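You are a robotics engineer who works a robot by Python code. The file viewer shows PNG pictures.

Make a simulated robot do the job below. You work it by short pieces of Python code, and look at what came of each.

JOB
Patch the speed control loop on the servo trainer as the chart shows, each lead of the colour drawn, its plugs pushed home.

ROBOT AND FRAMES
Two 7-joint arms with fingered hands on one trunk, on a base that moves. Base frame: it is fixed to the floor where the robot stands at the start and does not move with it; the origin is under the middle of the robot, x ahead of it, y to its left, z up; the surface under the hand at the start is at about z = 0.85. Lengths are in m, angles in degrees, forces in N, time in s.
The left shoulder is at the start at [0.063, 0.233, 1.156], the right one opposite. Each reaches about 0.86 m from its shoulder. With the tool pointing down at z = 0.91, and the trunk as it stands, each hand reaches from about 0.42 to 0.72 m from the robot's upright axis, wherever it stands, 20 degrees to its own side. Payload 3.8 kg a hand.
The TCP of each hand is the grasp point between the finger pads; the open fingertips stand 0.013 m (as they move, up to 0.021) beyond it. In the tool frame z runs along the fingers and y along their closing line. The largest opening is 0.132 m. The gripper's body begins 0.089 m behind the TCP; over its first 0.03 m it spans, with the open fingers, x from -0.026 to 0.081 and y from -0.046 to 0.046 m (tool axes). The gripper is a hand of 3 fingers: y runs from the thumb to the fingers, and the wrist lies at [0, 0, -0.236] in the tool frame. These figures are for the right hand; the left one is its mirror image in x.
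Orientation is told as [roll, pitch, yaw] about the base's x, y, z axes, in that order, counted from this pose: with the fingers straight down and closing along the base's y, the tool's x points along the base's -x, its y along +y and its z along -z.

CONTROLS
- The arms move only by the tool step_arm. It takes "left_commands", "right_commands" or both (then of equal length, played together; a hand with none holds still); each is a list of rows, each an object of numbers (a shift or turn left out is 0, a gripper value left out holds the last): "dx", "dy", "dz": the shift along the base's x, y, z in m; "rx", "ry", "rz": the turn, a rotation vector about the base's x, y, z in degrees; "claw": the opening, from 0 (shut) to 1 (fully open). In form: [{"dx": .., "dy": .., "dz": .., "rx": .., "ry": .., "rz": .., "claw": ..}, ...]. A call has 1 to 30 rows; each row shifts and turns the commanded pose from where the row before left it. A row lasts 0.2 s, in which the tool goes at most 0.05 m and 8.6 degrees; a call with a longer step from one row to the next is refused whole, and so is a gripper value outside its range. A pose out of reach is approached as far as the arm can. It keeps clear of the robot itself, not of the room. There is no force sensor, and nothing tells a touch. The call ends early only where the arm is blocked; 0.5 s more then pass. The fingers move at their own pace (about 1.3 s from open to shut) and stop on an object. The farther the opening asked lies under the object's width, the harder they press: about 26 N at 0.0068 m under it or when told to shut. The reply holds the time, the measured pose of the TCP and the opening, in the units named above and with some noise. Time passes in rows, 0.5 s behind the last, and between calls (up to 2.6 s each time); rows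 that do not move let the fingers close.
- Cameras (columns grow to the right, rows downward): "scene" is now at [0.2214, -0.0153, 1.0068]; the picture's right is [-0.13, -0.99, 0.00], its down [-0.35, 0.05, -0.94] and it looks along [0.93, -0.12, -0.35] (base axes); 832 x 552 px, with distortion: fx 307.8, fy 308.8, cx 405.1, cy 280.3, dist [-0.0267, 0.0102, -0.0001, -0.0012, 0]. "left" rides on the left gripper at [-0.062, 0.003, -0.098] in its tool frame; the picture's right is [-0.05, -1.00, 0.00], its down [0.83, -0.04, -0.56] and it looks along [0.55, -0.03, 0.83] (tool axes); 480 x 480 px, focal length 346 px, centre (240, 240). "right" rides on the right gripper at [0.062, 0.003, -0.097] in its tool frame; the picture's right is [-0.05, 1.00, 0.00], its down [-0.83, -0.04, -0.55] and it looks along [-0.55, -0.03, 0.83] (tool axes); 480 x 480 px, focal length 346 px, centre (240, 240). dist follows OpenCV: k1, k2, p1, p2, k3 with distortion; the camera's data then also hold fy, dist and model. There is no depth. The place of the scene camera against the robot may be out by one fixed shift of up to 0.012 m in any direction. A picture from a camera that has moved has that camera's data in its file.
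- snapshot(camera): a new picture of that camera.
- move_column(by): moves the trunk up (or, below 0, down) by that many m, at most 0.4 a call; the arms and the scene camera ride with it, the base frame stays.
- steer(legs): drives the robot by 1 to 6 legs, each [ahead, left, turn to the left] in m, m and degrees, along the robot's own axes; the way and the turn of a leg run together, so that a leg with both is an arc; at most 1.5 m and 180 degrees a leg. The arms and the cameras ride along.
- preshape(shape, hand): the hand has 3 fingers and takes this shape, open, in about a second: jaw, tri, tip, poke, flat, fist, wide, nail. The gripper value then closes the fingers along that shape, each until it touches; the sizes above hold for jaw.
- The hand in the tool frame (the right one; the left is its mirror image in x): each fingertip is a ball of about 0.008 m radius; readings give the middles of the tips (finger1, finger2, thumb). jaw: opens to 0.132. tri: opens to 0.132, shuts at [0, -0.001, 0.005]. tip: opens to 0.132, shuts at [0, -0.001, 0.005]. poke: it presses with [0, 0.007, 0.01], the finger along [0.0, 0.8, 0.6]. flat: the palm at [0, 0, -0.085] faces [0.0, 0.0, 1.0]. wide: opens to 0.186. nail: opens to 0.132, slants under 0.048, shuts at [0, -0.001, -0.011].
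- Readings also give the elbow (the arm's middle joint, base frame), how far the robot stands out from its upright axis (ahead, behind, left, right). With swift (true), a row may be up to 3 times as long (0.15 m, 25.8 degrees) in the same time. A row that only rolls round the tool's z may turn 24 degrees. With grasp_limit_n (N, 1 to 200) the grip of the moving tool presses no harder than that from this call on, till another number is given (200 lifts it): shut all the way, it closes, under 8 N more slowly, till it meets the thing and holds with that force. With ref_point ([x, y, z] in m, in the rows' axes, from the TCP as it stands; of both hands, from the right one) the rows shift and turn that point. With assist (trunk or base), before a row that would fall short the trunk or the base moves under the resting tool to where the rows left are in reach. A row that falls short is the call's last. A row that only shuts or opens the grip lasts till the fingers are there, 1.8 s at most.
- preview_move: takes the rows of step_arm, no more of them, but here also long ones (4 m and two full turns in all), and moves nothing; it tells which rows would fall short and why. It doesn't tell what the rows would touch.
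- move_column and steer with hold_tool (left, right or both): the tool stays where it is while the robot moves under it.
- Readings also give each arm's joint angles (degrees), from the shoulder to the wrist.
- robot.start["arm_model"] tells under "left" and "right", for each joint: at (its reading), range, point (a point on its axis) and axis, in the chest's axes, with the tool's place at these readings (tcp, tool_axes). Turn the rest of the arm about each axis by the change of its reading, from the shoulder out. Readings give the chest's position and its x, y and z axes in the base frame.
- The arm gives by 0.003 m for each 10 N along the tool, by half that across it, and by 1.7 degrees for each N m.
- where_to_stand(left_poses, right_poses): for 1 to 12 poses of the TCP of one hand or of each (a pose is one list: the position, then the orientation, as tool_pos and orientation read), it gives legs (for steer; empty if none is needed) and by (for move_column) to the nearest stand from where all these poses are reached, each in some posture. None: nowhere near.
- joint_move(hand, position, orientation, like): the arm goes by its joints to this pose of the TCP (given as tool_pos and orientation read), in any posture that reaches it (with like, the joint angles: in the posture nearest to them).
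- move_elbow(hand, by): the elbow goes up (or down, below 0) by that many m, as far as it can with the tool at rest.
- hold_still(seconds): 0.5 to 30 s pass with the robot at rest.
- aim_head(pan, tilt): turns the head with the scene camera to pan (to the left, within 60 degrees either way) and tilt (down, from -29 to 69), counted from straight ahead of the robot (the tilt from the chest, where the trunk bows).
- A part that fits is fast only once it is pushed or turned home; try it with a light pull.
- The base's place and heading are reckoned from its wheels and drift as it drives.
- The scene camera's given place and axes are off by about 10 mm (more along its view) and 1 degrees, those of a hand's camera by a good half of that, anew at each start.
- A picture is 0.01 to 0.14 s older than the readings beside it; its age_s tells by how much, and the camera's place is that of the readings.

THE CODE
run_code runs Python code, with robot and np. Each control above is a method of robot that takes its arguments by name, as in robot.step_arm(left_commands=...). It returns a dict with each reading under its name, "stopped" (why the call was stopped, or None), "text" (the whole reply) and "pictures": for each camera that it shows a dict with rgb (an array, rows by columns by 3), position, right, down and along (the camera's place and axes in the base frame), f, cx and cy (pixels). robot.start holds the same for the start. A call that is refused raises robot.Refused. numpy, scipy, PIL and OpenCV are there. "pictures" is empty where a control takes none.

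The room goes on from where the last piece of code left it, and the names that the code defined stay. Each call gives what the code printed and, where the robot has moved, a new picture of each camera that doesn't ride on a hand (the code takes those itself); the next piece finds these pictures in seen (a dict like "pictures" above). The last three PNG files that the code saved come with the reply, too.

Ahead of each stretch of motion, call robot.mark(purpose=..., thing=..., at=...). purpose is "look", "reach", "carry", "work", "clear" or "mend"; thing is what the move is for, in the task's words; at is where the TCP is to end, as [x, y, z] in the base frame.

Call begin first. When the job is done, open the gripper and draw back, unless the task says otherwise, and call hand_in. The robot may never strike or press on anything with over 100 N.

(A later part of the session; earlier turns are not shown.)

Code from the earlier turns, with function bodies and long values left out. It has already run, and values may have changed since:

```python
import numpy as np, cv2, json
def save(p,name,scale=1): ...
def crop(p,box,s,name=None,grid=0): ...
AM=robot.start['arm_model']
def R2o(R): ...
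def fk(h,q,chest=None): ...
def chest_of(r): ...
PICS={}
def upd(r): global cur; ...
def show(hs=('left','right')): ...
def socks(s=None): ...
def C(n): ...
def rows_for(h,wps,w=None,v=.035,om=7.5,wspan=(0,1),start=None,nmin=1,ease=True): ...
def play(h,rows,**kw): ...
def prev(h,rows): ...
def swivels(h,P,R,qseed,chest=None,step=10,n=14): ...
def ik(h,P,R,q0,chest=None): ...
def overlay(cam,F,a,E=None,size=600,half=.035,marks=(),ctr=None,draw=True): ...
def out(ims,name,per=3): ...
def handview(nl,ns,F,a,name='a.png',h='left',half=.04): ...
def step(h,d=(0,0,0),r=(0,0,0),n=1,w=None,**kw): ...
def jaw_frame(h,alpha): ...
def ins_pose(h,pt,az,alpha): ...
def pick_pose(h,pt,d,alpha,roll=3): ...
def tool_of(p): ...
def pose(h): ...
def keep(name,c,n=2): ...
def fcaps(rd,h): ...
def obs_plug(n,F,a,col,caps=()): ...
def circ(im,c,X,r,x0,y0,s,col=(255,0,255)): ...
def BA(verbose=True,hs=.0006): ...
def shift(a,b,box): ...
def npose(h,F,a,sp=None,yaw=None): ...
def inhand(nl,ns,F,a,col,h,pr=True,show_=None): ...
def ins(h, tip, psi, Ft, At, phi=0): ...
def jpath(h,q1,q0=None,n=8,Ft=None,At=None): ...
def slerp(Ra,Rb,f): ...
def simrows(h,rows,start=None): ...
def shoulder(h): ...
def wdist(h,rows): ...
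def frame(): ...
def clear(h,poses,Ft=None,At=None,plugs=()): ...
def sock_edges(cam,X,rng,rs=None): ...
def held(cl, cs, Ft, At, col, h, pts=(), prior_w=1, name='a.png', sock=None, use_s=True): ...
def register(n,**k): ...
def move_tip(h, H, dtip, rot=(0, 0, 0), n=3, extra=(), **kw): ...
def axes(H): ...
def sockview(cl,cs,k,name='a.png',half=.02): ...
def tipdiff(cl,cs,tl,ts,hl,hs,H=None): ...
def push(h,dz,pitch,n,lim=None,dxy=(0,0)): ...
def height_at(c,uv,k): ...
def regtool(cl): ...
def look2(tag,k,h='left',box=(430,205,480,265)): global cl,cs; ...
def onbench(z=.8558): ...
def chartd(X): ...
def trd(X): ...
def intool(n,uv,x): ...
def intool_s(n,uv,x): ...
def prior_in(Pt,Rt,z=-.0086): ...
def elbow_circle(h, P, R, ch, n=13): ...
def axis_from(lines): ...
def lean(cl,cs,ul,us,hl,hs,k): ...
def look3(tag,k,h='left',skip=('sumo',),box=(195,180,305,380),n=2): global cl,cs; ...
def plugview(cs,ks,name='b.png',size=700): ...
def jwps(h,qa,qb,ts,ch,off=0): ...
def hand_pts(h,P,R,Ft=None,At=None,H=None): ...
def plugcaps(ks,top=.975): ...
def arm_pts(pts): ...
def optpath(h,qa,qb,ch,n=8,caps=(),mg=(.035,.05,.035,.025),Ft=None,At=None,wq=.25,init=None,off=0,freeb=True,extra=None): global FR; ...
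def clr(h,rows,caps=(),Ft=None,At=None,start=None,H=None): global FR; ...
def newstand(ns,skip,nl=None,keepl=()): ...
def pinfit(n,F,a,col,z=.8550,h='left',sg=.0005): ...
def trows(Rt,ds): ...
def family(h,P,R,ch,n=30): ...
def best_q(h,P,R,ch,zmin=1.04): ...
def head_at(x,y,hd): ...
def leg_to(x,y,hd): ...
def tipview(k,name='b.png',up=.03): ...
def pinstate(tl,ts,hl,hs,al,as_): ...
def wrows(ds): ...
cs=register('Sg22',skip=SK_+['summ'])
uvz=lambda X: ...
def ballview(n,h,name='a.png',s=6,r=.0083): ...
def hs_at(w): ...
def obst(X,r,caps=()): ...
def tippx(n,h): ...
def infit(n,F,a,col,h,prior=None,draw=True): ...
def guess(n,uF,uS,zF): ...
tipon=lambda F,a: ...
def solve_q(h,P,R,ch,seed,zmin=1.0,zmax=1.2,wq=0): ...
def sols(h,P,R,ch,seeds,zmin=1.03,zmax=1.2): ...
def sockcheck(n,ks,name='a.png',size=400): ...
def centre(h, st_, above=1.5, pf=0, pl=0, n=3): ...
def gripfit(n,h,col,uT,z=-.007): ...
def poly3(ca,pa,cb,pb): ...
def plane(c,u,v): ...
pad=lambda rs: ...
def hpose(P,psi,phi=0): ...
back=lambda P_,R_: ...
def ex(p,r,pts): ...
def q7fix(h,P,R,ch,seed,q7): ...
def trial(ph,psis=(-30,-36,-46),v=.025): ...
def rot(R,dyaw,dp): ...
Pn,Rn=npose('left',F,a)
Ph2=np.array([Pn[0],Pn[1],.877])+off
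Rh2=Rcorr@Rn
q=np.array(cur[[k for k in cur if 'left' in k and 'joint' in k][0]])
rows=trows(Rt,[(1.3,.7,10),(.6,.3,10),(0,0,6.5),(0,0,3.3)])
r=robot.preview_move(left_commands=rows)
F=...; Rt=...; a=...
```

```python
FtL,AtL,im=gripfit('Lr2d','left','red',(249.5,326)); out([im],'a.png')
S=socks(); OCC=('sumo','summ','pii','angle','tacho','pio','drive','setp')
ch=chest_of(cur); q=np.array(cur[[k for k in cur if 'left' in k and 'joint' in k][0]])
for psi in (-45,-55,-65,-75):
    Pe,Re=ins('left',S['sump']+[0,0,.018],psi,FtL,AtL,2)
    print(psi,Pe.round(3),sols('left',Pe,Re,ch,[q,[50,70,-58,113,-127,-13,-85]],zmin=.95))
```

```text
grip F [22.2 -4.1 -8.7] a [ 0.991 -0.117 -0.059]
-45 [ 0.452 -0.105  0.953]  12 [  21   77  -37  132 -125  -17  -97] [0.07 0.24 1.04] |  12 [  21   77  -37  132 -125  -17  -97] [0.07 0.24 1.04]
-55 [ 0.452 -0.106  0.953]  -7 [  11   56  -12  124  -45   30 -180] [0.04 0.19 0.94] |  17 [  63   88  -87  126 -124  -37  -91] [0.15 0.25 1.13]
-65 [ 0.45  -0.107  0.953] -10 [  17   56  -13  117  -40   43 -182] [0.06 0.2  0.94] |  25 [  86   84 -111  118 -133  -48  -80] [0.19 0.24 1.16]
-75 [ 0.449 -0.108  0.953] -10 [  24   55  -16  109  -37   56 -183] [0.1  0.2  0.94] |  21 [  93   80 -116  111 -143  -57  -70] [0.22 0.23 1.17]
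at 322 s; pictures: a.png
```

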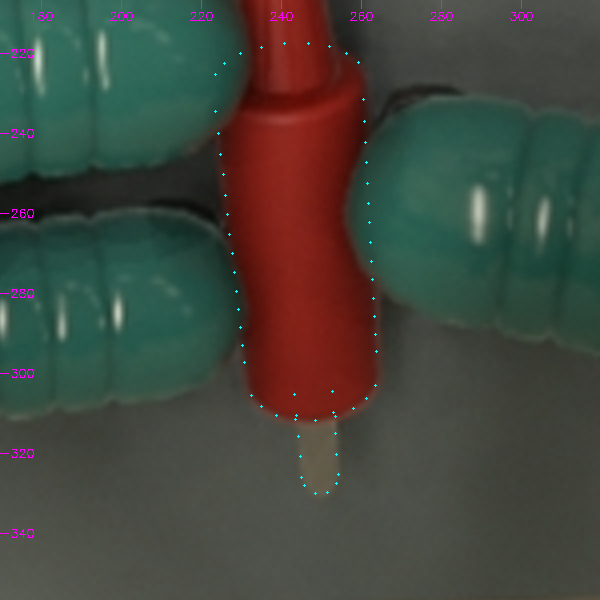

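```python
for psi in (-55,-62):
  for dz in (.018,-.012):
    Pe,Re=ins('left',S['sump']+[0,0,dz],psi,FtL,AtL,2 if dz>0 else 6)
    print(psi,dz,Pe.round(3),R2o(Re).round(1)); swivels('left',Pe,Re,[63,88,-87,126,-124,-37,-91],step=18,n=14)
```

```text
-55 0.018 [ 0.452 -0.106  0.953] [ 101.7  -83.1 -156.7]
 -12 [ 118.   66. -159.  124.  -99.  -73. -109.] [0.29  0.178 1.231] 0.0000
  -2 [ 112.   74. -149.  125. -104.  -64. -107.] [0.255 0.206 1.215] 0.0000
   9 [ 104.   80. -138.  125. -109.  -56. -104.] [0.225 0.225 1.197] 0.0000
  18 [  95.   84. -125.  125. -113.  -50. -101.] [0.201 0.237 1.179] 0.0000
  18 [  85.   86. -112.  126. -116.  -45.  -98.] [0.181 0.244 1.163] 0.0000
  18 [  74.   87.  -99.  126. -120.  -41.  -95.] [0.164 0.249 1.147] 0.0000
  17 [  64.   88.  -87.  126. -124.  -37.  -91.] [0.148 0.253 1.132] 0.0000
  18 [  53.   87.  -74.  126. -129.  -34.  -87.] [0.133 0.254 1.115] 0.0000
  18 [  44.   85.  -62.  126. -136.  -30.  -81.] [0.119 0.254 1.097] 0.0000
  18 [  35.   83.  -52.  125. -144.  -27.  -73.] [0.104 0.253 1.079] 0.0000
  10 [  29.   80.  -43.  125. -154.  -25.  -64.] [0.091 0.249 1.06 ] 0.0000
   0 [  24.   77.  -36.  125. -165.  -23.  -54.] [0.08  0.245 1.041] 0.0000
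 -12 [  20.   73.  -30.  125. -177.  -23.  -43.] [0.069 0.239 1.023] 0.0000
-55 -0.012 [ 0.453 -0.108  0.922] [  68.9  -82.8 -124. ]
  -5 [  26.   76.  -40.  123. -169.  -21.  -52.] [0.086 0.243 1.037] 0.0000
   6 [  31.   79.  -47.  123. -158.  -22.  -62.] [0.097 0.248 1.053] 0.0000
  16 [  37.   81.  -55.  124. -147.  -24.  -72.] [0.11  0.251 1.07 ] 0.0000
  20 [  44.   83.  -64.  124. -138.  -27.  -80.] [0.124 0.252 1.088] 0.0000
  19 [  53.   85.  -76.  124. -131.  -30.  -87.] [0.139 0.252 1.105] 0.0000
  19 [  63.   86.  -88.  124. -125.  -34.  -92.] [0.155 0.251 1.121] 0.0000
  19 [  73.   85. -100.  124. -120.  -38.  -97.] [0.172 0.248 1.138] 0.0000
  20 [  84.   84. -113.  124. -115.  -42. -100.] [0.19  0.242 1.154] 0.0000
  20 [  94.   81. -126.  124. -111.  -48. -103.] [0.212 0.233 1.17 ] 0.0000
   9 [ 103.   77. -138.  123. -107.  -54. -106.] [0.238 0.22  1.188] 0.0000
  -2 [ 110.   71. -149.  123. -102.  -62. -108.] [0.269 0.199 1.205] 0.0000
 -12 [ 116.   63. -159.  122.  -97.  -72. -110.] [0.304 0.17  1.22 ] 0.0000
-62 0.018 [ 0.451 -0.107  0.953] [ 101.7  -83.1 -163.7]
 -12 [  28.   76.  -38.  120. -176.  -31.  -41.] [0.094 0.244 1.041] 0.0000
  -1 [  34.   80.  -46.  120. -166.  -32.  -51.] [0.107 0.249 1.063] 0.0000
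   7 [  41.   83.  -56.  120. -156.  -34.  -59.] [0.12  0.252 1.083] 0.0000
  15 [  50.   85.  -67.  121. -149.  -36.  -67.] [0.134 0.253 1.102] 0.0000
  22 [  59.   86.  -78.  121. -142.  -38.  -73.] [0.148 0.252 1.12 ] 0.0000
  23 [  69.   87.  -91.  121. -136.  -41.  -78.] [0.162 0.25  1.137] 0.0000
  23 [  80.   86. -104.  121. -131.  -45.  -83.] [0.178 0.246 1.153] 0.0000
  23 [  90.   84. -116.  121. -127.  -48.  -87.] [0.195 0.24  1.17 ] 0.0000
  18 [  99.   81. -129.  120. -122.  -53.  -91.] [0.216 0.23  1.187] 0.0000
   6 [ 108.   77. -141.  120. -116.  -59.  -95.] [0.241 0.216 1.205] 0.0000
  -4 [ 115.   70. -152.  119. -111.  -67.  -99.] [0.27  0.194 1.223] 0.0000
 -14 [ 120.   62. -162.  119. -105.  -76. -102.] [0.304 0.164 1.237] 0.0000
-62 -0.012 [ 0.452 -0.109  0.922] [  68.9  -82.8 -131. ]
  -5 [  36.   79.  -50.  119. -170.  -30.  -49.] [0.113 0.248 1.058] 0.0000
   4 [  43.   81.  -59.  119. -160.  -31.  -58.] [0.127 0.25  1.077] 0.0000
  12 [  51.   83.  -70.  119. -151.  -33.  -66.] [0.141 0.251 1.095] 0.0000
  20 [  60.   84.  -81.  119. -144.  -36.  -73.] [0.155 0.25  1.112] 0.0000
  24 [  70.   84.  -93.  119. -137.  -38.  -79.] [0.171 0.248 1.129] 0.0000
  24 [  80.   84. -105.  119. -132.  -42.  -84.] [0.187 0.243 1.146] 0.0000
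  25 [  89.   82. -118.  119. -126.  -46.  -89.] [0.206 0.236 1.162] 0.0000
  16 [  99.   79. -130.  118. -120.  -51.  -93.] [0.228 0.226 1.18 ] 0.0000
   5 [ 107.   74. -142.  118. -115.  -57.  -97.] [0.255 0.21  1.197] 0.0000
  -5 [ 113.   67. -153.  118. -109.  -65. -101.] [0.286 0.186 1.214] 0.0000
at 322 s; pictures: none, as the robot has not moved
```

```python
psi=-58
Pe,Re=ins('left',S['sump']+[0,0,.018],psi,FtL,AtL,2)
qb=ik('left',Pe,Re,[66,87,-88,124,-130,-39,-85]); print(qb.round())
Pc,Rc=pose('left'); off=Pc-fk('left',q,ch)[0]; print(off)
for t in np.linspace(0,1,9):
    p,r,pts=fk('left',q*(1-t)+qb*t,ch); print(p.round(3),'fingers',r[:,2].round(2),'pin',(r@AtL).round(2))
```

```text
[  66.   87.  -88.  124. -130.  -39.  -85.]
[ 0.001   0.0017 -0.0005]
[0.475 0.243 0.863] fingers [ 0.  0. -1.] pin [-0.13  0.99  0.06]
[0.512 0.231 0.843] fingers [ 0.19  0.04 -0.98] pin [-0.23  0.97  0.05]
[0.545 0.206 0.832] fingers [ 0.38  0.02 -0.92] pin [-0.29  0.96 -0.04]
[0.568 0.166 0.83 ] fingers [ 0.54 -0.07 -0.84] pin [-0.3   0.93 -0.2 ]
[0.577 0.114 0.836] fingers [ 0.66 -0.21 -0.72] pin [-0.25  0.88 -0.4 ]
[0.571 0.054 0.851] fingers [ 0.72 -0.39 -0.58] pin [-0.16  0.77 -0.61]
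[ 0.546 -0.007  0.875] fingers [ 0.71 -0.57 -0.41] pin [-0.07  0.59 -0.81]
[ 0.505 -0.063  0.909] fingers [ 0.65 -0.74 -0.2 ] pin [-0.01  0.33 -0.94]
[ 0.451 -0.106  0.953] fingers [ 0.53 -0.85  0.02] pin [-0.02  0.03 -1.  ]
at 322 s; pictures: none, as the robot has not moved
```

```python
res=[]
for x in (.45,.47):
  for p2,p3 in ((-60,-55),(-50,-48),(-42,-42),(-35,-38)):
    for f2,f3 in ((50,25),(40,15),(60,38)):
        W=[hpose((x+.012,.20,.89),(p2-83)/2,(f2+92)/2+3),hpose((x,.10,.922),p2,f2),hpose((x,0,.953),p3,f3),hpose((.449,-.07,.958),(p3+2*psi)/3,f3/3+1),(Pe,Re)]
        rows=rows_for('left',W,v=.03,om=6.5); t=robot.preview_move(left_commands=rows)['text']
        ok='every row' in t; res.append((x,p2,f2,ok,W)); print(x,p2,f2,len(rows),t[:150].replace('\n',' '))
```

```text
0.45 -60 50 17 every row is in reach left fingertips at the last pose, as now bent (base frame): [[0.453, -0.095, 0.966], [0.455, -0.095, 0.942], [0.433, -0.107, 0.9
0.45 -60 40 18 left hand would fall short: row 1 (row 1: joint 7 at its end (1 is at the shoulder); short by 0.007 m and 4.0 degrees; another posture of the arm reac
0.45 -60 60 17 every row is in reach left fingertips at the last pose, as now bent (base frame): [[0.454, -0.095, 0.966], [0.456, -0.095, 0.942], [0.433, -0.107, 0.9
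0.45 -50 50 18 every row is in reach left fingertips at the last pose, as now bent (base frame): [[0.454, -0.095, 0.966], [0.456, -0.095, 0.942], [0.434, -0.107, 0.9
0.45 -50 40 19 every row is in reach left fingertips at the last pose, as now bent (base frame): [[0.453, -0.095, 0.966], [0.455, -0.095, 0.942], [0.433, -0.107, 0.9
0.45 -50 60 18 every row is in reach left fingertips at the last pose, as now bent (base frame): [[0.453, -0.095, 0.966], [0.455, -0.095, 0.942], [0.433, -0.107, 0.9
0.45 -42 50 19 left hand would fall short: row 12, 13, 14, 15, 16, 17, 18, 19 (row 12: joint 7 at its end (1 is at the shoulder); short by 0.028 m and 6.0 degrees; a
0.45 -42 40 20 every row is in reach left fingertips at the last pose, as now bent (base frame): [[0.453, -0.095, 0.966], [0.455, -0.095, 0.942], [0.433, -0.107, 0.9
0.45 -42 60 20 every row is in reach left fingertips at the last pose, as now bent (base frame): [[0.454, -0.095, 0.966], [0.456, -0.095, 0.942], [0.433, -0.107, 0.9
0.45 -35 50 20 left hand would fall short: row 13, 14, 15, 16, 17, 18, 19, 20 (row 13: joint 7 at its end (1 is at the shoulder); short by 0.026 m and 6.0 degrees; a
0.45 -35 40 20 left hand would fall short: row 11 (row 11: joint 7 at its end (1 is at the shoulder); short by 0.021 m and 6.0 degrees; another posture of the arm re
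0.45 -35 60 21 every row is in reach left fingertips at the last pose, as now bent (base frame): [[0.453, -0.095, 0.966], [0.455, -0.095, 0.942], [0.433, -0.107, 0.9
0.47 -60 50 17 left hand would fall short: row 1 (row 1: joint 7 at its end (1 is at the shoulder); short by 0.009 m and 4.0 degrees; another posture of the arm reac
0.47 -60 40 18 left hand would fall short: row 2 (row 2: joint 7 at its end (1 is at the shoulder); short by 0.011 m and 6.0 degrees; another posture of the arm reac
0.47 -60 60 17 every row is in reach left fingertips at the last pose, as now bent (base frame): [[0.453, -0.095, 0.966], [0.455, -0.095, 0.942], [0.433, -0.107, 0.9
0.47 -50 50 18 every row is in reach left fingertips at the last pose, as now bent (base frame): [[0.453, -0.095, 0.966], [0.455, -0.095, 0.942], [0.433, -0.107, 0.9
0.47 -50 40 19 every row is in reach left fingertips at the last pose, as now bent (base frame): [[0.453, -0.095, 0.966], [0.455, -0.095, 0.942], [0.433, -0.107, 0.9
0.47 -50 60 18 every row is in reach left fingertips at the last pose, as now bent (base frame): [[0.454, -0.095, 0.966], [0.456, -0.095, 0.942], [0.433, -0.107, 0.9
0.47 -42 50 19 every row is in reach left fingertips at the last pose, as now bent (base frame): [[0.454, -0.095, 0.966], [0.456, -0.095, 0.942], [0.434, -0.107, 0.9
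0.47 -42 40 20 every row is in reach left fingertips at the last pose, as now bent (base frame): [[0.454, -0.095, 0.966], [0.456, -0.095, 0.942], [0.434, -0.107, 0.9
0.47 -42 60 20 every row is in reach left fingertips at the last pose, as now bent (base frame): [[0.453, -0.095, 0.966], [0.455, -0.095, 0.942], [0.433, -0.107, 0.9
0.47 -35 50 20 every row is in reach left fingertips at the last pose, as now bent (base frame): [[0.454, -0.095, 0.966], [0.456, -0.095, 0.942], [0.433, -0.107, 0.9
0.47 -35 40 20 every row is in reach left fingertips at the last pose, as now bent (base frame): [[0.453, -0.095, 0.966], [0.455, -0.095, 0.942], [0.433, -0.107, 0.9
0.47 -35 60 21 every row is in reach left fingertips at the last pose, as now bent (base frame): [[0.454, -0.095, 0.966], [0.456, -0.095, 0.942], [0.434, -0.107, 0.9
at 322 s; pictures: scene
```

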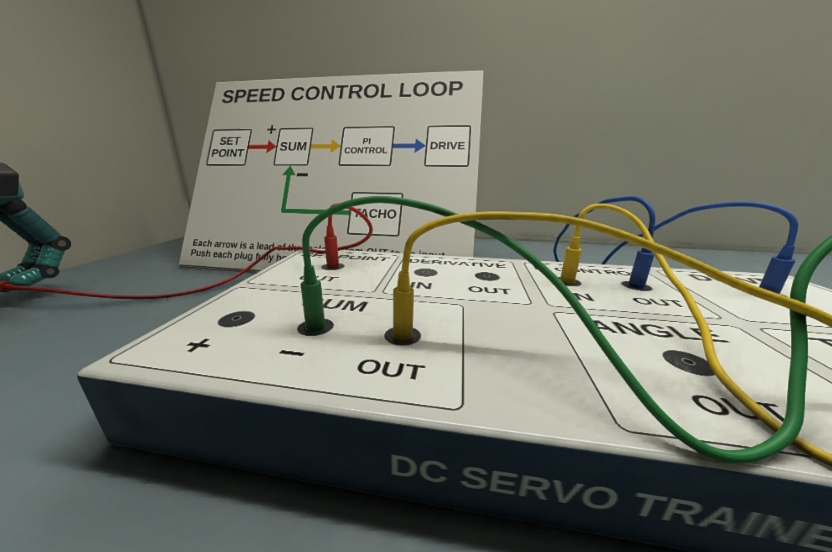

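```python
W=[r[4] for r in res if r[:3]==(.45,-50,50)][0]
rows=rows_for('left',W,v=.03,om=6.5)
sim=simrows('left',rows); print([ (i,p.round(3)) for i,(p,_) in enumerate(sim)])
n1=[i for i,(p,_) in enumerate(sim) if p[1]<.055][0]+1; print(n1)
robot.mark(purpose='carry',thing='second plug of the red lead, to SUM +',at=[float(x) for x in Pe])
play('left',[dict(claw=0)]+rows[:n1],grasp_limit_n=10); show(['left'])
keep('Lr2e','left',1); save(PICS['Lr2e'],'a.png',1.8)
```

```text
[(0, array([0.474, 0.24 , 0.866])), (1, array([0.47 , 0.231, 0.873])), (2, array([0.467, 0.219, 0.88 ])), (3, array([0.463, 0.206, 0.887])), (4, array([0.46 , 0.191, 0.894])), (5, array([0.457, 0.171, 0.901])), (6, array([0.453, 0.149, 0.907])), (7, array([0.451, 0.126, 0.914])), (8, array([0.45 , 0.102, 0.921])), (9, array([0.45 , 0.078, 0.93 ])), (10, array([0.45 , 0.054, 0.939])), (11, array([0.45 , 0.028, 0.947])), (12, array([0.45 , 0.003, 0.953])), (13, array([ 0.45 , -0.022,  0.955])), (14, array([ 0.449, -0.048,  0.957])), (15, array([ 0.449, -0.074,  0.958])), (16, array([ 0.45 , -0.097,  0.955])), (17, array([ 0.451, -0.106,  0.953]))]
11
t 325.5 stopped None base [0.0823, -0.314, 12.3] chest [0.0989, -0.3089, 1.1428] head [3.0, 22.0]
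left [0.4492, 0.0506, 0.9387] [9.7, -54.8, -61.1] w 0.0054 q [8.7, 102.6, -11.1, 117.9, -28.0, 29.5, -173.2] elb [0.0555, 0.2534, 1.1926] 
   tips [[-0.0114, 0.0094, -0.0117], [0.0117, 0.0095, -0.0107], [-0.0001, -0.0132, -0.0117]]
at 326 s; pictures: scene, a.png
```

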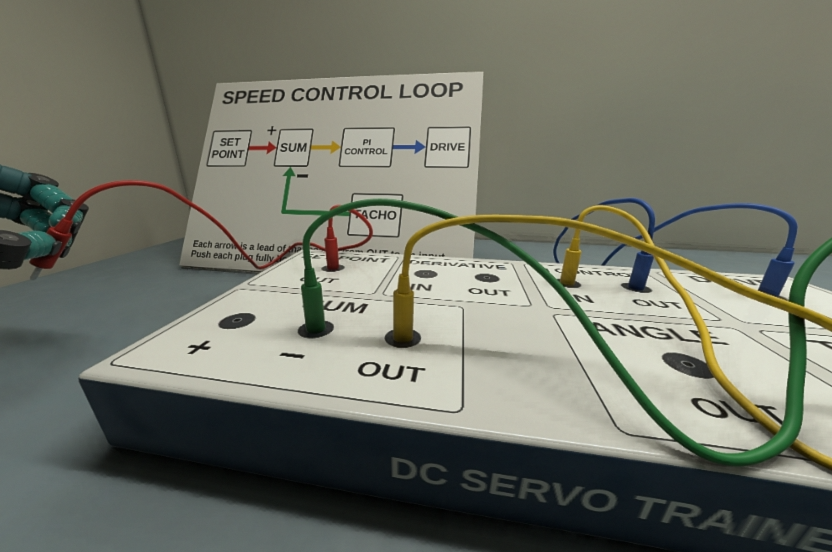

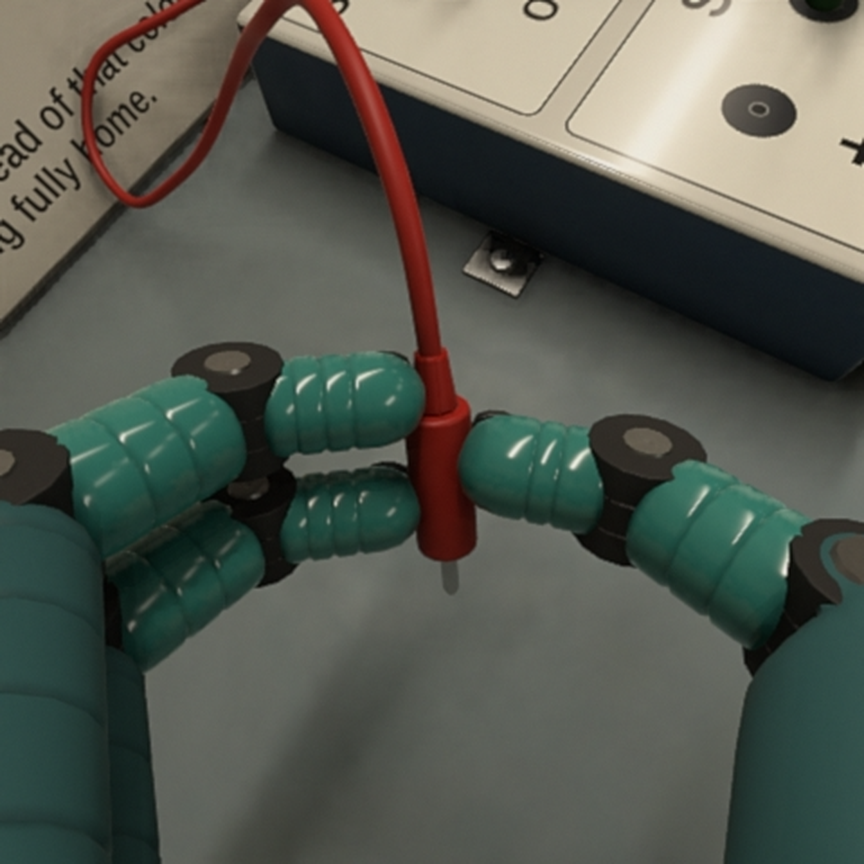

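```python
FtL2,AtL2,im=gripfit('Lr2e','left','red',(451/1.8,587/1.8)); out([im],'a.png')
ch=chest_of(cur); q=np.array(cur[[k for k in cur if 'left' in k and 'joint' in k][0]])
rest=rows[n1:]; prev('left',rest)
r=robot.preview_move(left_commands=rest+[dict(dz=-.016),dict(dz=-.016,rx=3.4,ry=2.1)]); print(r['text']); print(r.keys())
Pc,Rc=pose('left'); swivels('left',Pc,Rc,q,step=18,n=14)
```

```text
grip F [22.5 -4.3 -8.3] a [ 0.991 -0.126 -0.056]
7 rows: every row is in reach
left fingertips at the last pose, as now bent (base frame): [[0.453, -0.096, 0.966], [0.455, -0.095, 0.942], [0.434, -0.107, 0.951]]
every row is in reach
left fingertips at the last pose, as now bent (base frame): [[0.453, -0.097, 0.934], [0.454, -0.095, 0.911], [0.434, -0.107, 0.92]]
dict_keys(['stopped', 'text', 'every row is in reach', 'left fingertips at the last pose, as now bent (base frame)', 'pictures'])
  -6 [  18.  105.  -23.  118.  -22.   28. -179.] [0.061 0.25  1.204] 0.0000
   0 [  10.  102.  -12.  117.  -29.   30. -172.] [0.054 0.252 1.188] 0.0000
   8 [   6.   97.   -5.  117.  -40.   33. -164.] [0.045 0.255 1.162] 0.0000
  17 [   6.   90.    1.  117.  -51.   38. -155.] [0.036 0.255 1.127] 0.0000
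  24 [   7.   81.    6.  117.  -61.   46. -147.] [0.031 0.25  1.084] 0.0000
  26 [   9.   72.   10.  117.  -70.   55. -142.] [0.031 0.238 1.035] 0.0000
  26 [  12.   62.   15.  117.  -78.   66. -138.] [0.04  0.218 0.985] 0.0000
  26 [  16.   52.   20.  118.  -84.   77. -136.] [0.057 0.19  0.939] 0.0000
  26 [  21.   42.   25.  118.  -91.   89. -136.] [0.084 0.156 0.901] 0.0000
  14 [  26.   32.   31.  118.  -97.  100. -136.] [0.117 0.119 0.873] 0.0000
   3 [  31.   23.   37.  119. -103.  112. -138.] [0.154 0.08  0.858] 0.0000
  -7 [  38.   15.   44.  119. -110.  122. -142.] [0.193 0.042 0.854] 0.0000
at 326 s; pictures: scene, a.png
```

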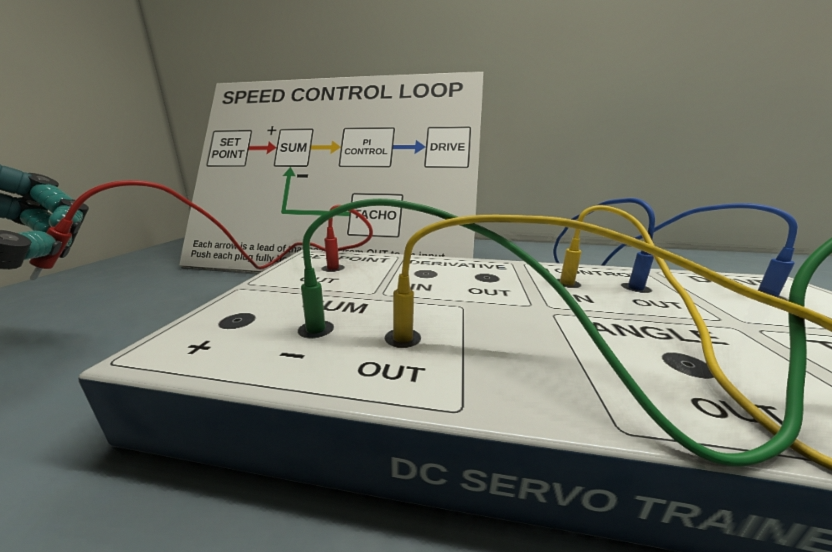

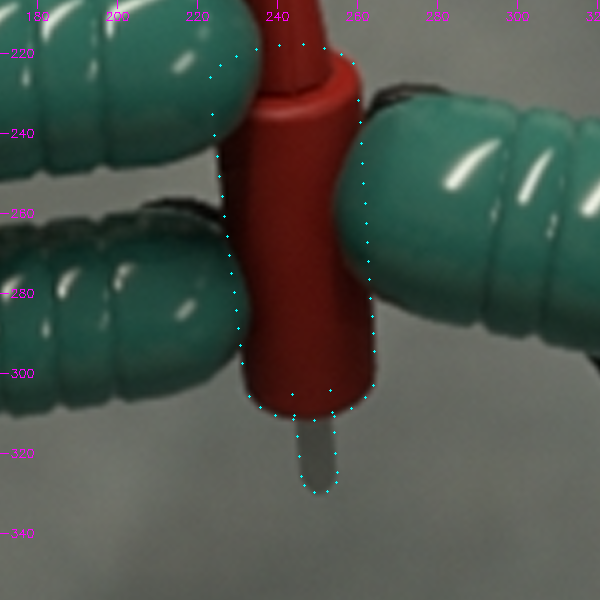

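```python
FR=frame()
seed=q.copy()
for (p,r_) in simrows('left',rest+[dict(dz=-.016),dict(dz=-.016,rx=3.4,ry=2.1)]):
    qq,e,c_=q7fix('left',p,r_,ch,seed,-171); seed=qq; print(p.round(3),qq.round(),e.round(3),round(c_,3))
clr('left',rest,plugcaps(['summ','sumo','setp']),FtL2,AtL2,H=hs_at(.008))
```

```text
[0.452 0.026 0.947] [   5.   95.   -5.  121.  -32.   27. -171.] [0.041 0.255 1.155] 0.196
[0.452 0.001 0.952] [   4.   89.   -5.  124.  -35.   24. -171.] [0.032 0.254 1.119] 0.176
[ 0.452 -0.025  0.955] [   7.   80.   -6.  124.  -39.   26. -171.] [0.029 0.248 1.073] 0.151
[ 0.451 -0.05   0.957] [   9.   71.   -6.  124.  -43.   29. -171.] [0.03  0.234 1.023] 0.123
[ 0.451 -0.076  0.957] [  10.   61.   -7.  123.  -49.   34. -171.] [0.032 0.209 0.971] 0.094
[ 0.453 -0.099  0.954] [  12.   51.   -7.  122.  -53.   39. -171.] [0.038 0.178 0.927] 0.067
[ 0.453 -0.109  0.952] [  12.   47.   -6.  121.  -55.   42. -171.] [0.04  0.161 0.908] 0.055
[ 0.453 -0.109  0.936] [  11.   42.   -4.  119.  -59.   46. -171.] [0.036 0.14  0.889] 0.041
[ 0.453 -0.109  0.92 ] [  12.   47.   -8.  119.  -59.   42. -171.] [0.039 0.16  0.907] 0.045
clear trainer/bench/chart/plugs
 [[ 82  65  48  28  22  19  16]
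 [ 68  71  72  72  71  67  59]
 [184 188 189 189 187 182 180]
 [159 134 112  89  67  46  37]]
at 326 s; pictures: none, as the robot has not moved
```

```python
FtL,AtL=FtL2,AtL2; psi=-54
Pe,Re=ins('left',S['sump']+[0,0,.018],psi,FtL,AtL,2)
W=[hpose((.45,0,.953),-48,24),hpose((.449,-.07,.958),-52,9),(Pe,Re)]
rows=rows_for('left',W,v=.028,om=6)
t=robot.preview_move(left_commands=rows+[dict(dz=-.016),dict(dz=-.016,rx=3.4,ry=2.1)])['text']; print(t)
if 'every row' in t:
    play('left',rows); show(['left'])
    look3('r2f','sump','left',skip=OCC,box=(190,200,300,400)); tipview('sump')
    save(PICS['Lr2f'],'c.png',1.6)
```

```text
every row is in reach
left fingertips at the last pose, as now bent (base frame): [[0.45, -0.094, 0.936], [0.451, -0.091, 0.912], [0.432, -0.105, 0.921]]
t 327.5 stopped None base [0.0823, -0.314, 12.3] chest [0.0999, -0.3087, 1.1424] head [3.0, 22.0]
left [0.4507, -0.1068, 0.9537] [97.6, -82.6, -151.2] w 0.0054 q [9.3, 50.9, -8.0, 125.5, -54.8, 32.3, -172.0] elb [0.024, 0.1744, 0.9226] 
   tips [[-0.0114, 0.0094, -0.0117], [0.0117, 0.0095, -0.0107], [-0.0001, -0.0132, -0.0117]]
tool [ 0.4506 -0.1056  0.9533] pitch -0.99 roll 7.37
hole px [252.3 357.7] [236.1 318.3] home shoulder px [226.8 276. ]
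hole px [252.3 357.7]
hole px [236.1 318.3]
at 328 s; pictures: scene, a.png, b.png, c.png
```

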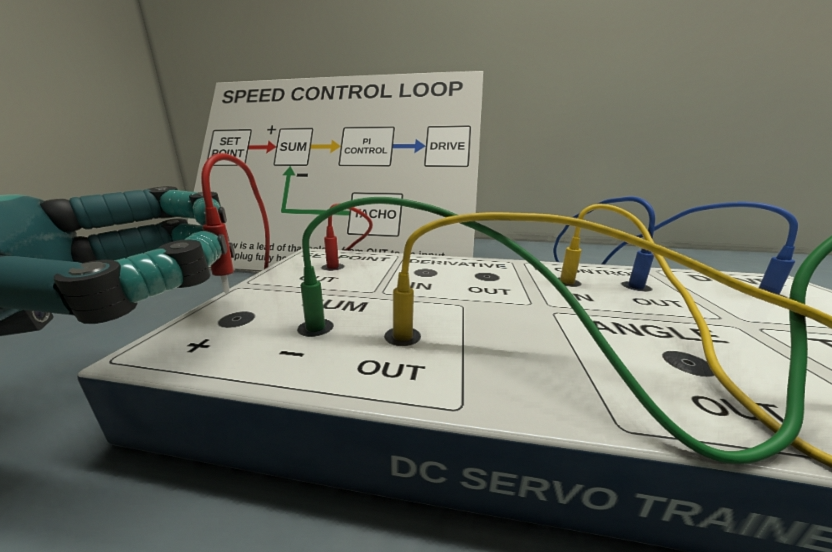

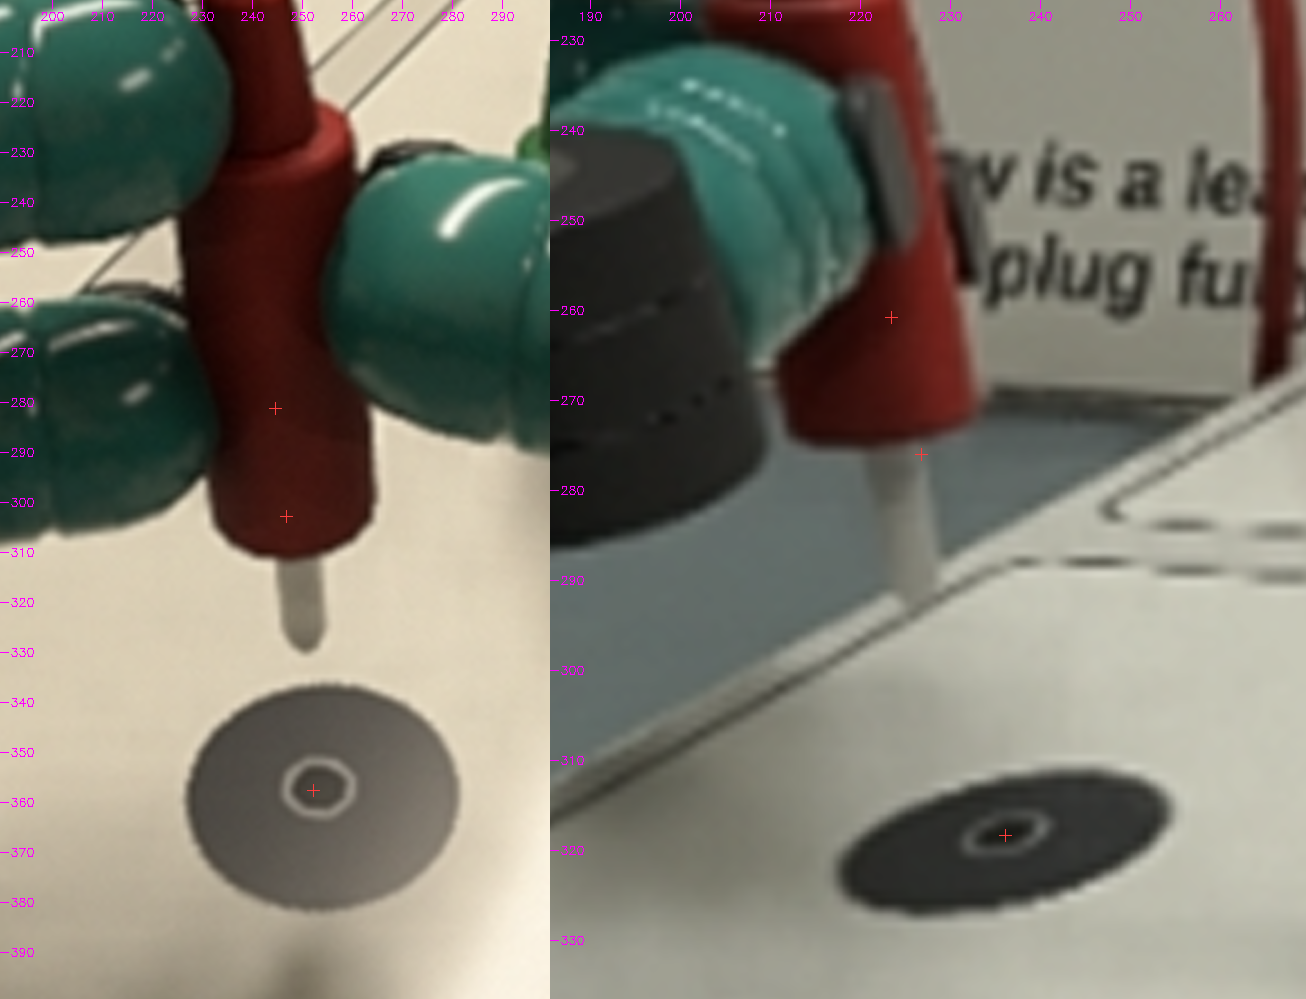

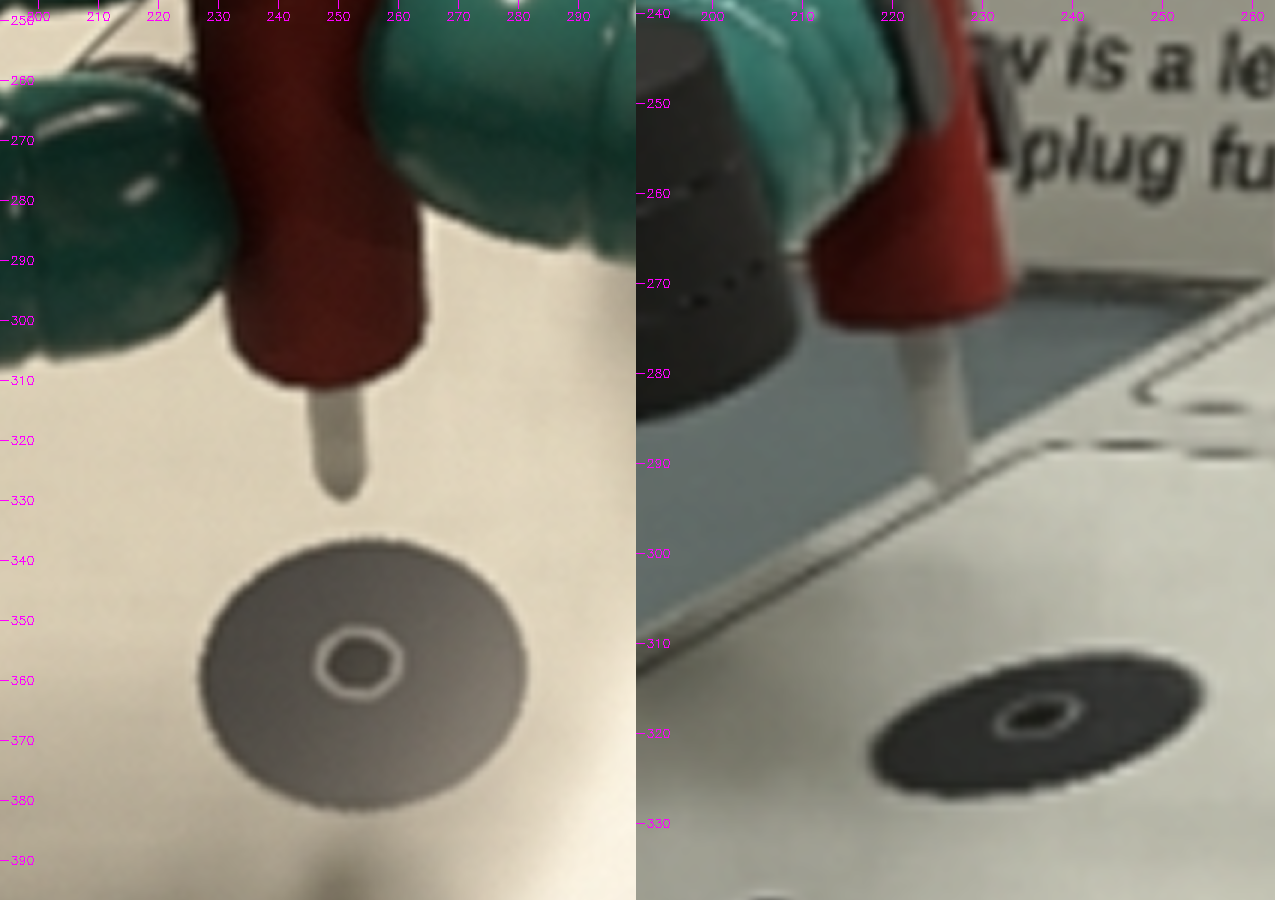

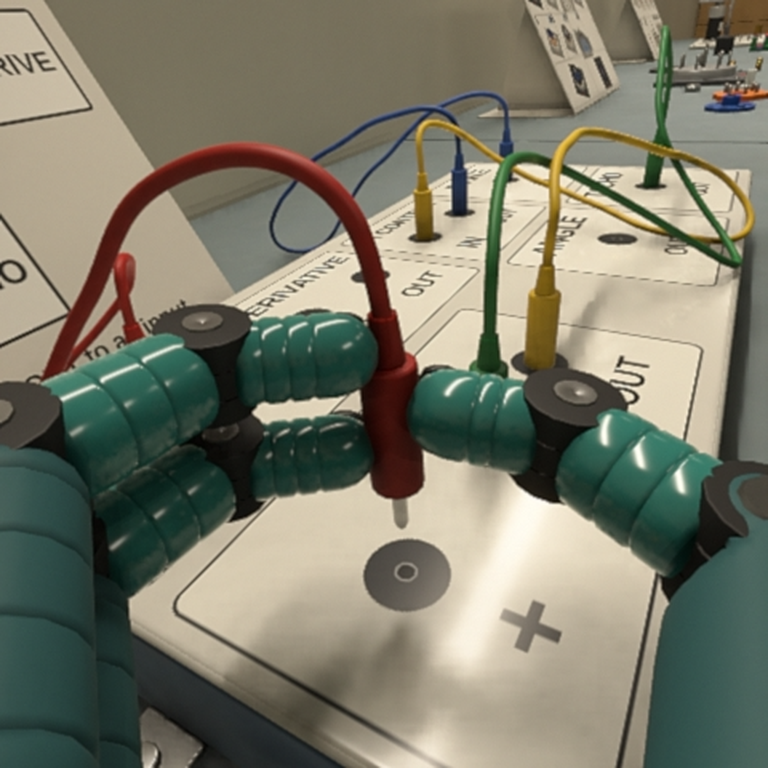

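```python
st_=pinstate((250.4,326.0),(225.4,290.4),(253.2,357.2),(236.3,318.1),(243.0,238),(214.6,227.2)); fw,sd=st_['fw'],st_['sd']
out([crop(cs,(190,195,250,300),9,None,10)],'a.png')
```

```text
tip-hole mm [-1.71  1.9  18.8 ] res [ 0.1  0.2  0.1 -0.1] hole vs model [ 445.2 -100.2  899.2]
tip: fwd -2.55 left -0.24 up 18.80 mm | pin points fwd -2.6 left 0.5 deg | hand pitch -1.0 roll 7.4
in tool: tip [ 32.9  -5.7 -10.7] a [ 0.991 -0.12  -0.062] axis at x=0 [ 0.  -1.7 -8.7] F dist 21.2
at 328 s; pictures: a.png
```

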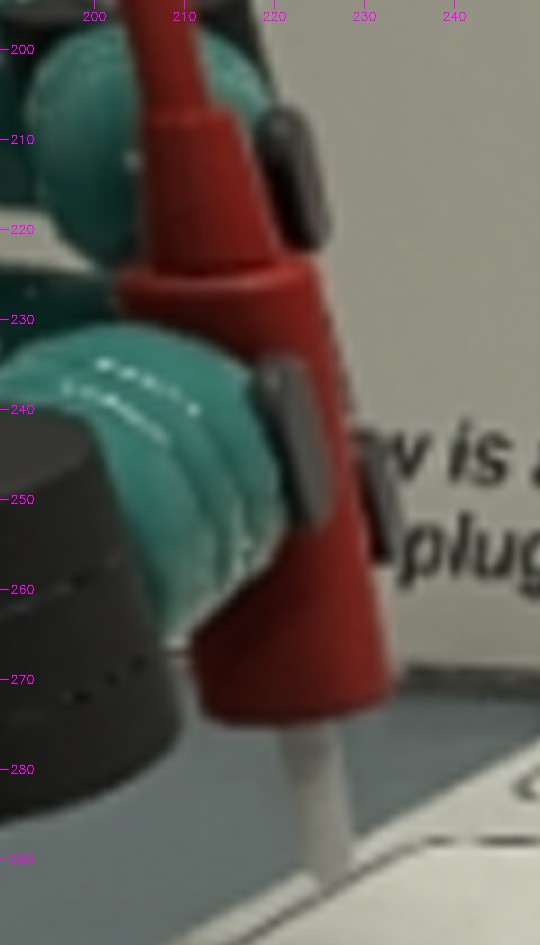

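```python
st_=pinstate((250.4,326.0),(225.4,290.4),(253.2,357.2),(236.3,318.1),(243.0,238),(213.9,226.5)); fw,sd=st_['fw'],st_['sd']
clr('left',[dict(dz=-.017,dx=.0015,dy=-.002),dict(dz=-.008),dict(dz=-.008,rx=float(sd[0]*3),ry=float(sd[1]*3))],plugcaps(['summ','sumo','setp']),None,None,H=hs_at(.008))
robot.mark(purpose='work',thing='second plug of the red lead, into SUM +',at=[.452,-.108,.92])
centre('left',st_,2.0,-.5,-.5)
look3('r2g','sump','left',skip=OCC,box=(190,200,300,400)); tipview('sump',up=.015)
```

```text
tip-hole mm [-1.71  1.9  18.8 ] res [ 0.1  0.2  0.1 -0.1] hole vs model [ 445.2 -100.2  899.2]
tip: fwd -2.55 left -0.24 up 18.80 mm | pin points fwd -2.1 left 0.5 deg | hand pitch -1.0 roll 7.4
in tool: tip [ 32.9  -5.7 -10.7] a [ 0.991 -0.12  -0.055] axis at x=0 [ 0.  -1.7 -8.9] F dist 21.2
clear trainer/bench/chart/plugs
 [[ 18  10   4]
 [ 46  38  43]
 [179 175 172]
 [ 37  37  37]]
pin after [-0.027  0.037 -0.999]
t 328.6 stopped None base [0.0823, -0.314, 12.3] chest [0.0996, -0.3087, 1.1429] head [3.0, 22.0]
left [0.4523, -0.1088, 0.9366] [95.9, -83.1, -149.5] w 0.0054 q [9.1, 48.0, -8.7, 123.1, -56.4, 34.4, -173.1] elb [0.0237, 0.1619, 0.9127] 
   tips [[-0.0114, 0.0094, -0.0117], [0.0117, 0.0095, -0.0107], [-0.0001, -0.0132, -0.0117]]
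tool [ 0.4524 -0.1061  0.9363] pitch -0.70 roll 6.82
hole px [251.5 330.8] [236.4 319.4] home shoulder px [227.  277.1]
hole px [251.5 330.8]
hole px [236.4 319.4]
at 329 s; pictures: scene, a.png, b.png
```

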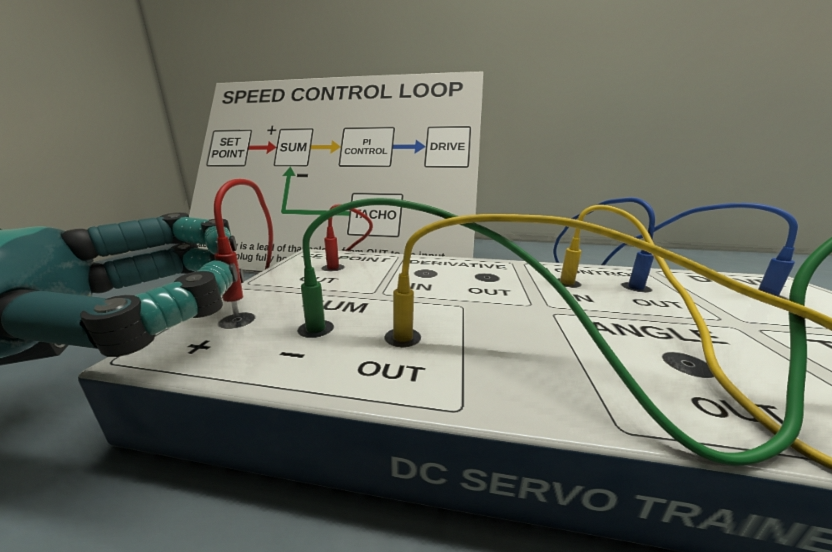

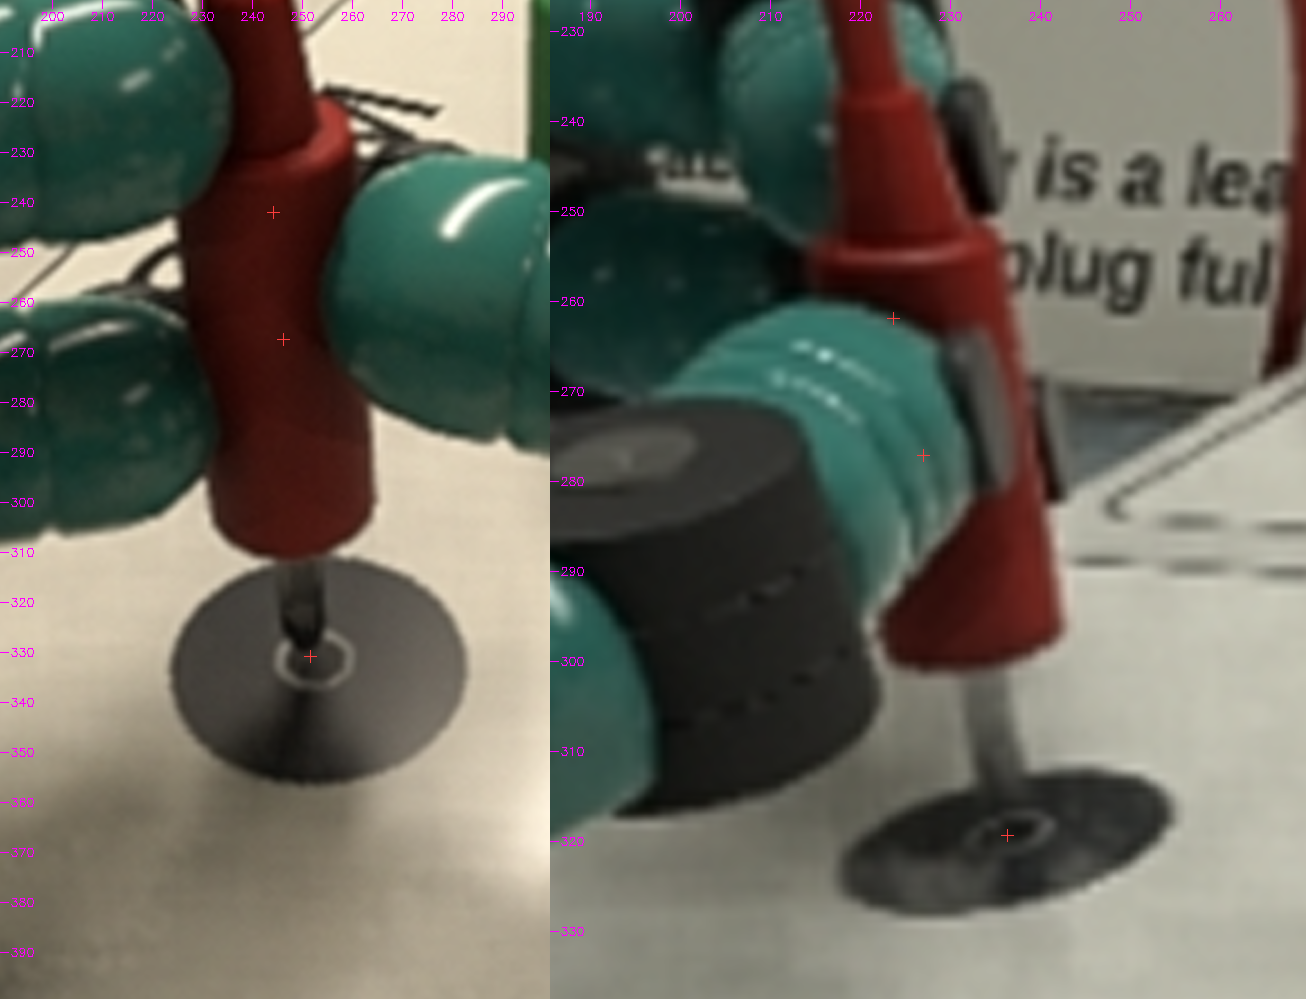

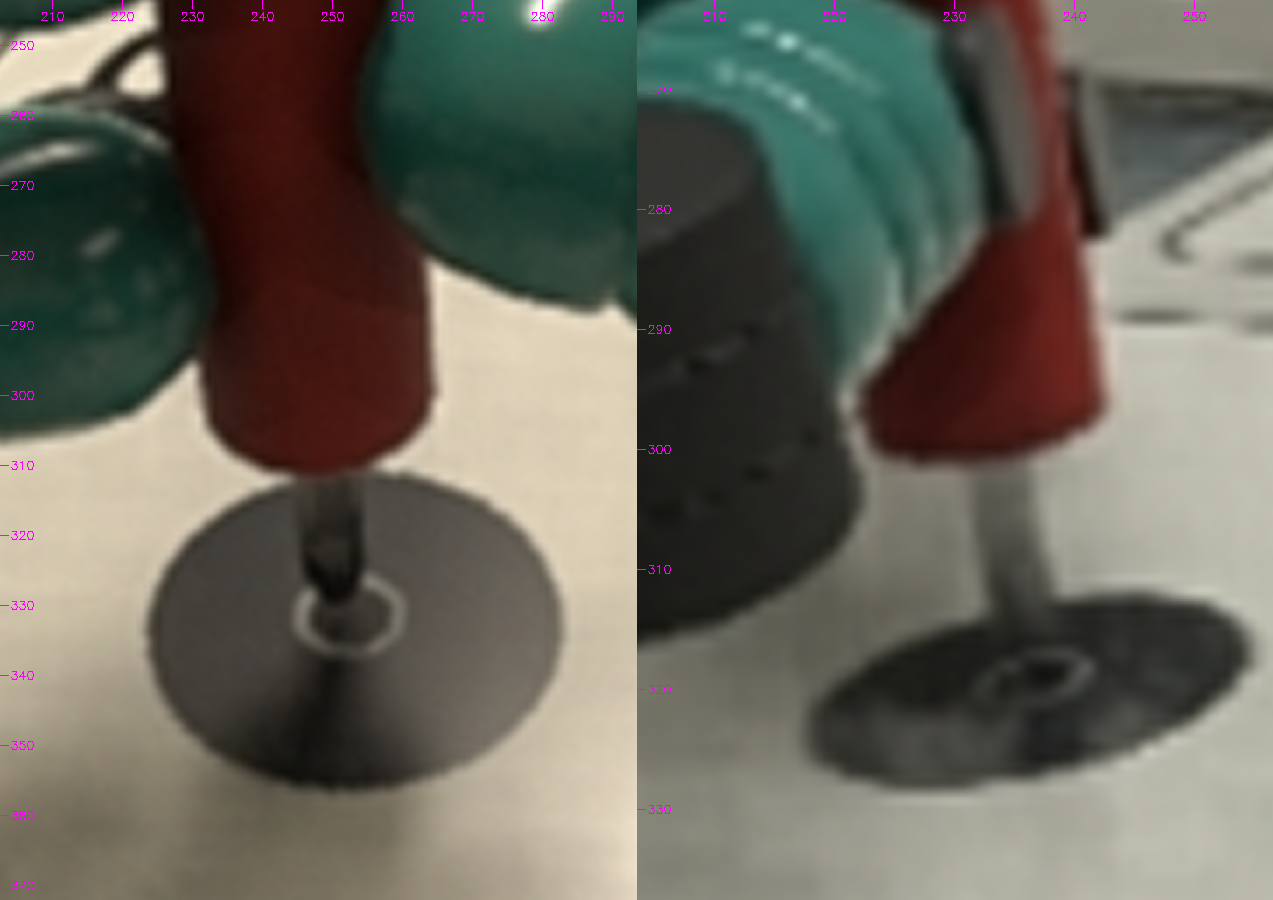

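```python
st_=pinstate((250.3,326.0),(235.6,314.6),(252.5,331.3),(236.7,319.1),(243.0,238),(224.6,255)); fw,sd=st_['fw'],st_['sd']
d=st_['d']*1e3; df,dl,up=d@fw,d@sd,d[2]
rr=wrows([(-df,-dl,up),(0,0,2),(-.3,0,2.2)])
print(robot.preview_move(left_commands=rr+[dict(dz=-.008,rx=float(sd[0]*2),ry=float(sd[1]*2)),dict(dz=-.009,rx=float(sd[0]*1.3),ry=float(sd[1]*1.3))])['text'])
```

```text
tip-hole mm [0.41 0.53 1.37] res [ 0.  0.  0. -0.] hole vs model [ 445.2 -100.1  899. ]
tip: fwd -0.18 left 0.64 up 1.37 mm | pin points fwd -1.6 left 0.0 deg | hand pitch -0.7 roll 6.8
in tool: tip [33.7 -5.6 -9.7] a [ 0.992 -0.118 -0.04 ] axis at x=0 [ 0.  -1.6 -8.4] F dist 21.9
every row is in reach
left fingertips at the last pose, as now bent (base frame): [[0.452, -0.096, 0.928], [0.453, -0.094, 0.904], [0.434, -0.107, 0.913]]
at 329 s; pictures: scene
```

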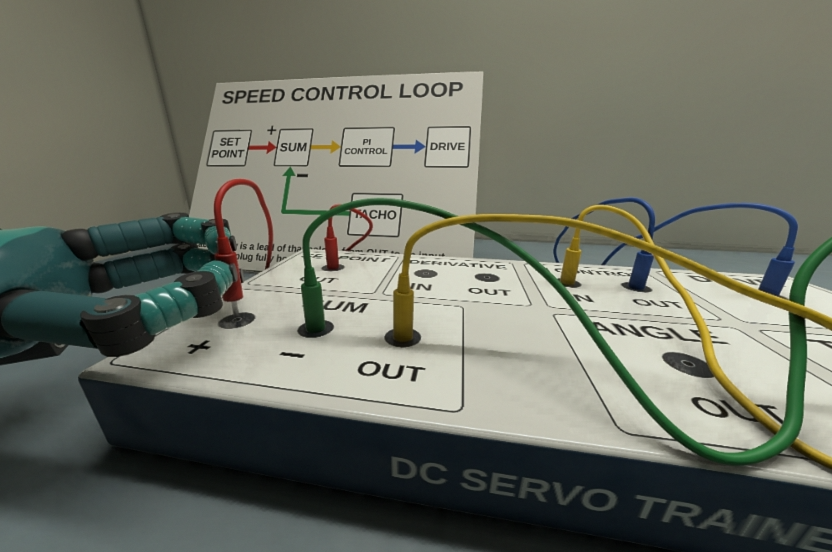

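```python
rr=wrows([(-df,-dl,up*.6),(0,0,2+up*.4),(-.2,0,2.2)])
play('left',rr); show(['left'])
look3('r2h','sump','left',skip=OCC,box=(190,200,300,400)); tipview('sump',up=.015)
```

```text
t 329.6 stopped None base [0.0823, -0.314, 12.3] chest [0.1, -0.3088, 1.1421] head [3.0, 22.0]
left [0.452, -0.109, 0.9328] [96.2, -83.1, -149.9] w 0.0055 q [8.3, 42.9, -5.5, 122.6, -61.8, 39.0, -169.9] elb [0.0223, 0.1419, 0.8952] 
   tips [[-0.0114, 0.0094, -0.0117], [0.0117, 0.0095, -0.0107], [-0.0001, -0.0132, -0.0117]]
tool [ 0.4525 -0.1066  0.9304] pitch -0.78 roll 6.84
hole px [250.1 320.6] [236.1 318.3] home shoulder px [226.8 275.9]
hole px [250.1 320.6]
hole px [236.1 318.3]
at 330 s; pictures: scene, a.png, b.png
```

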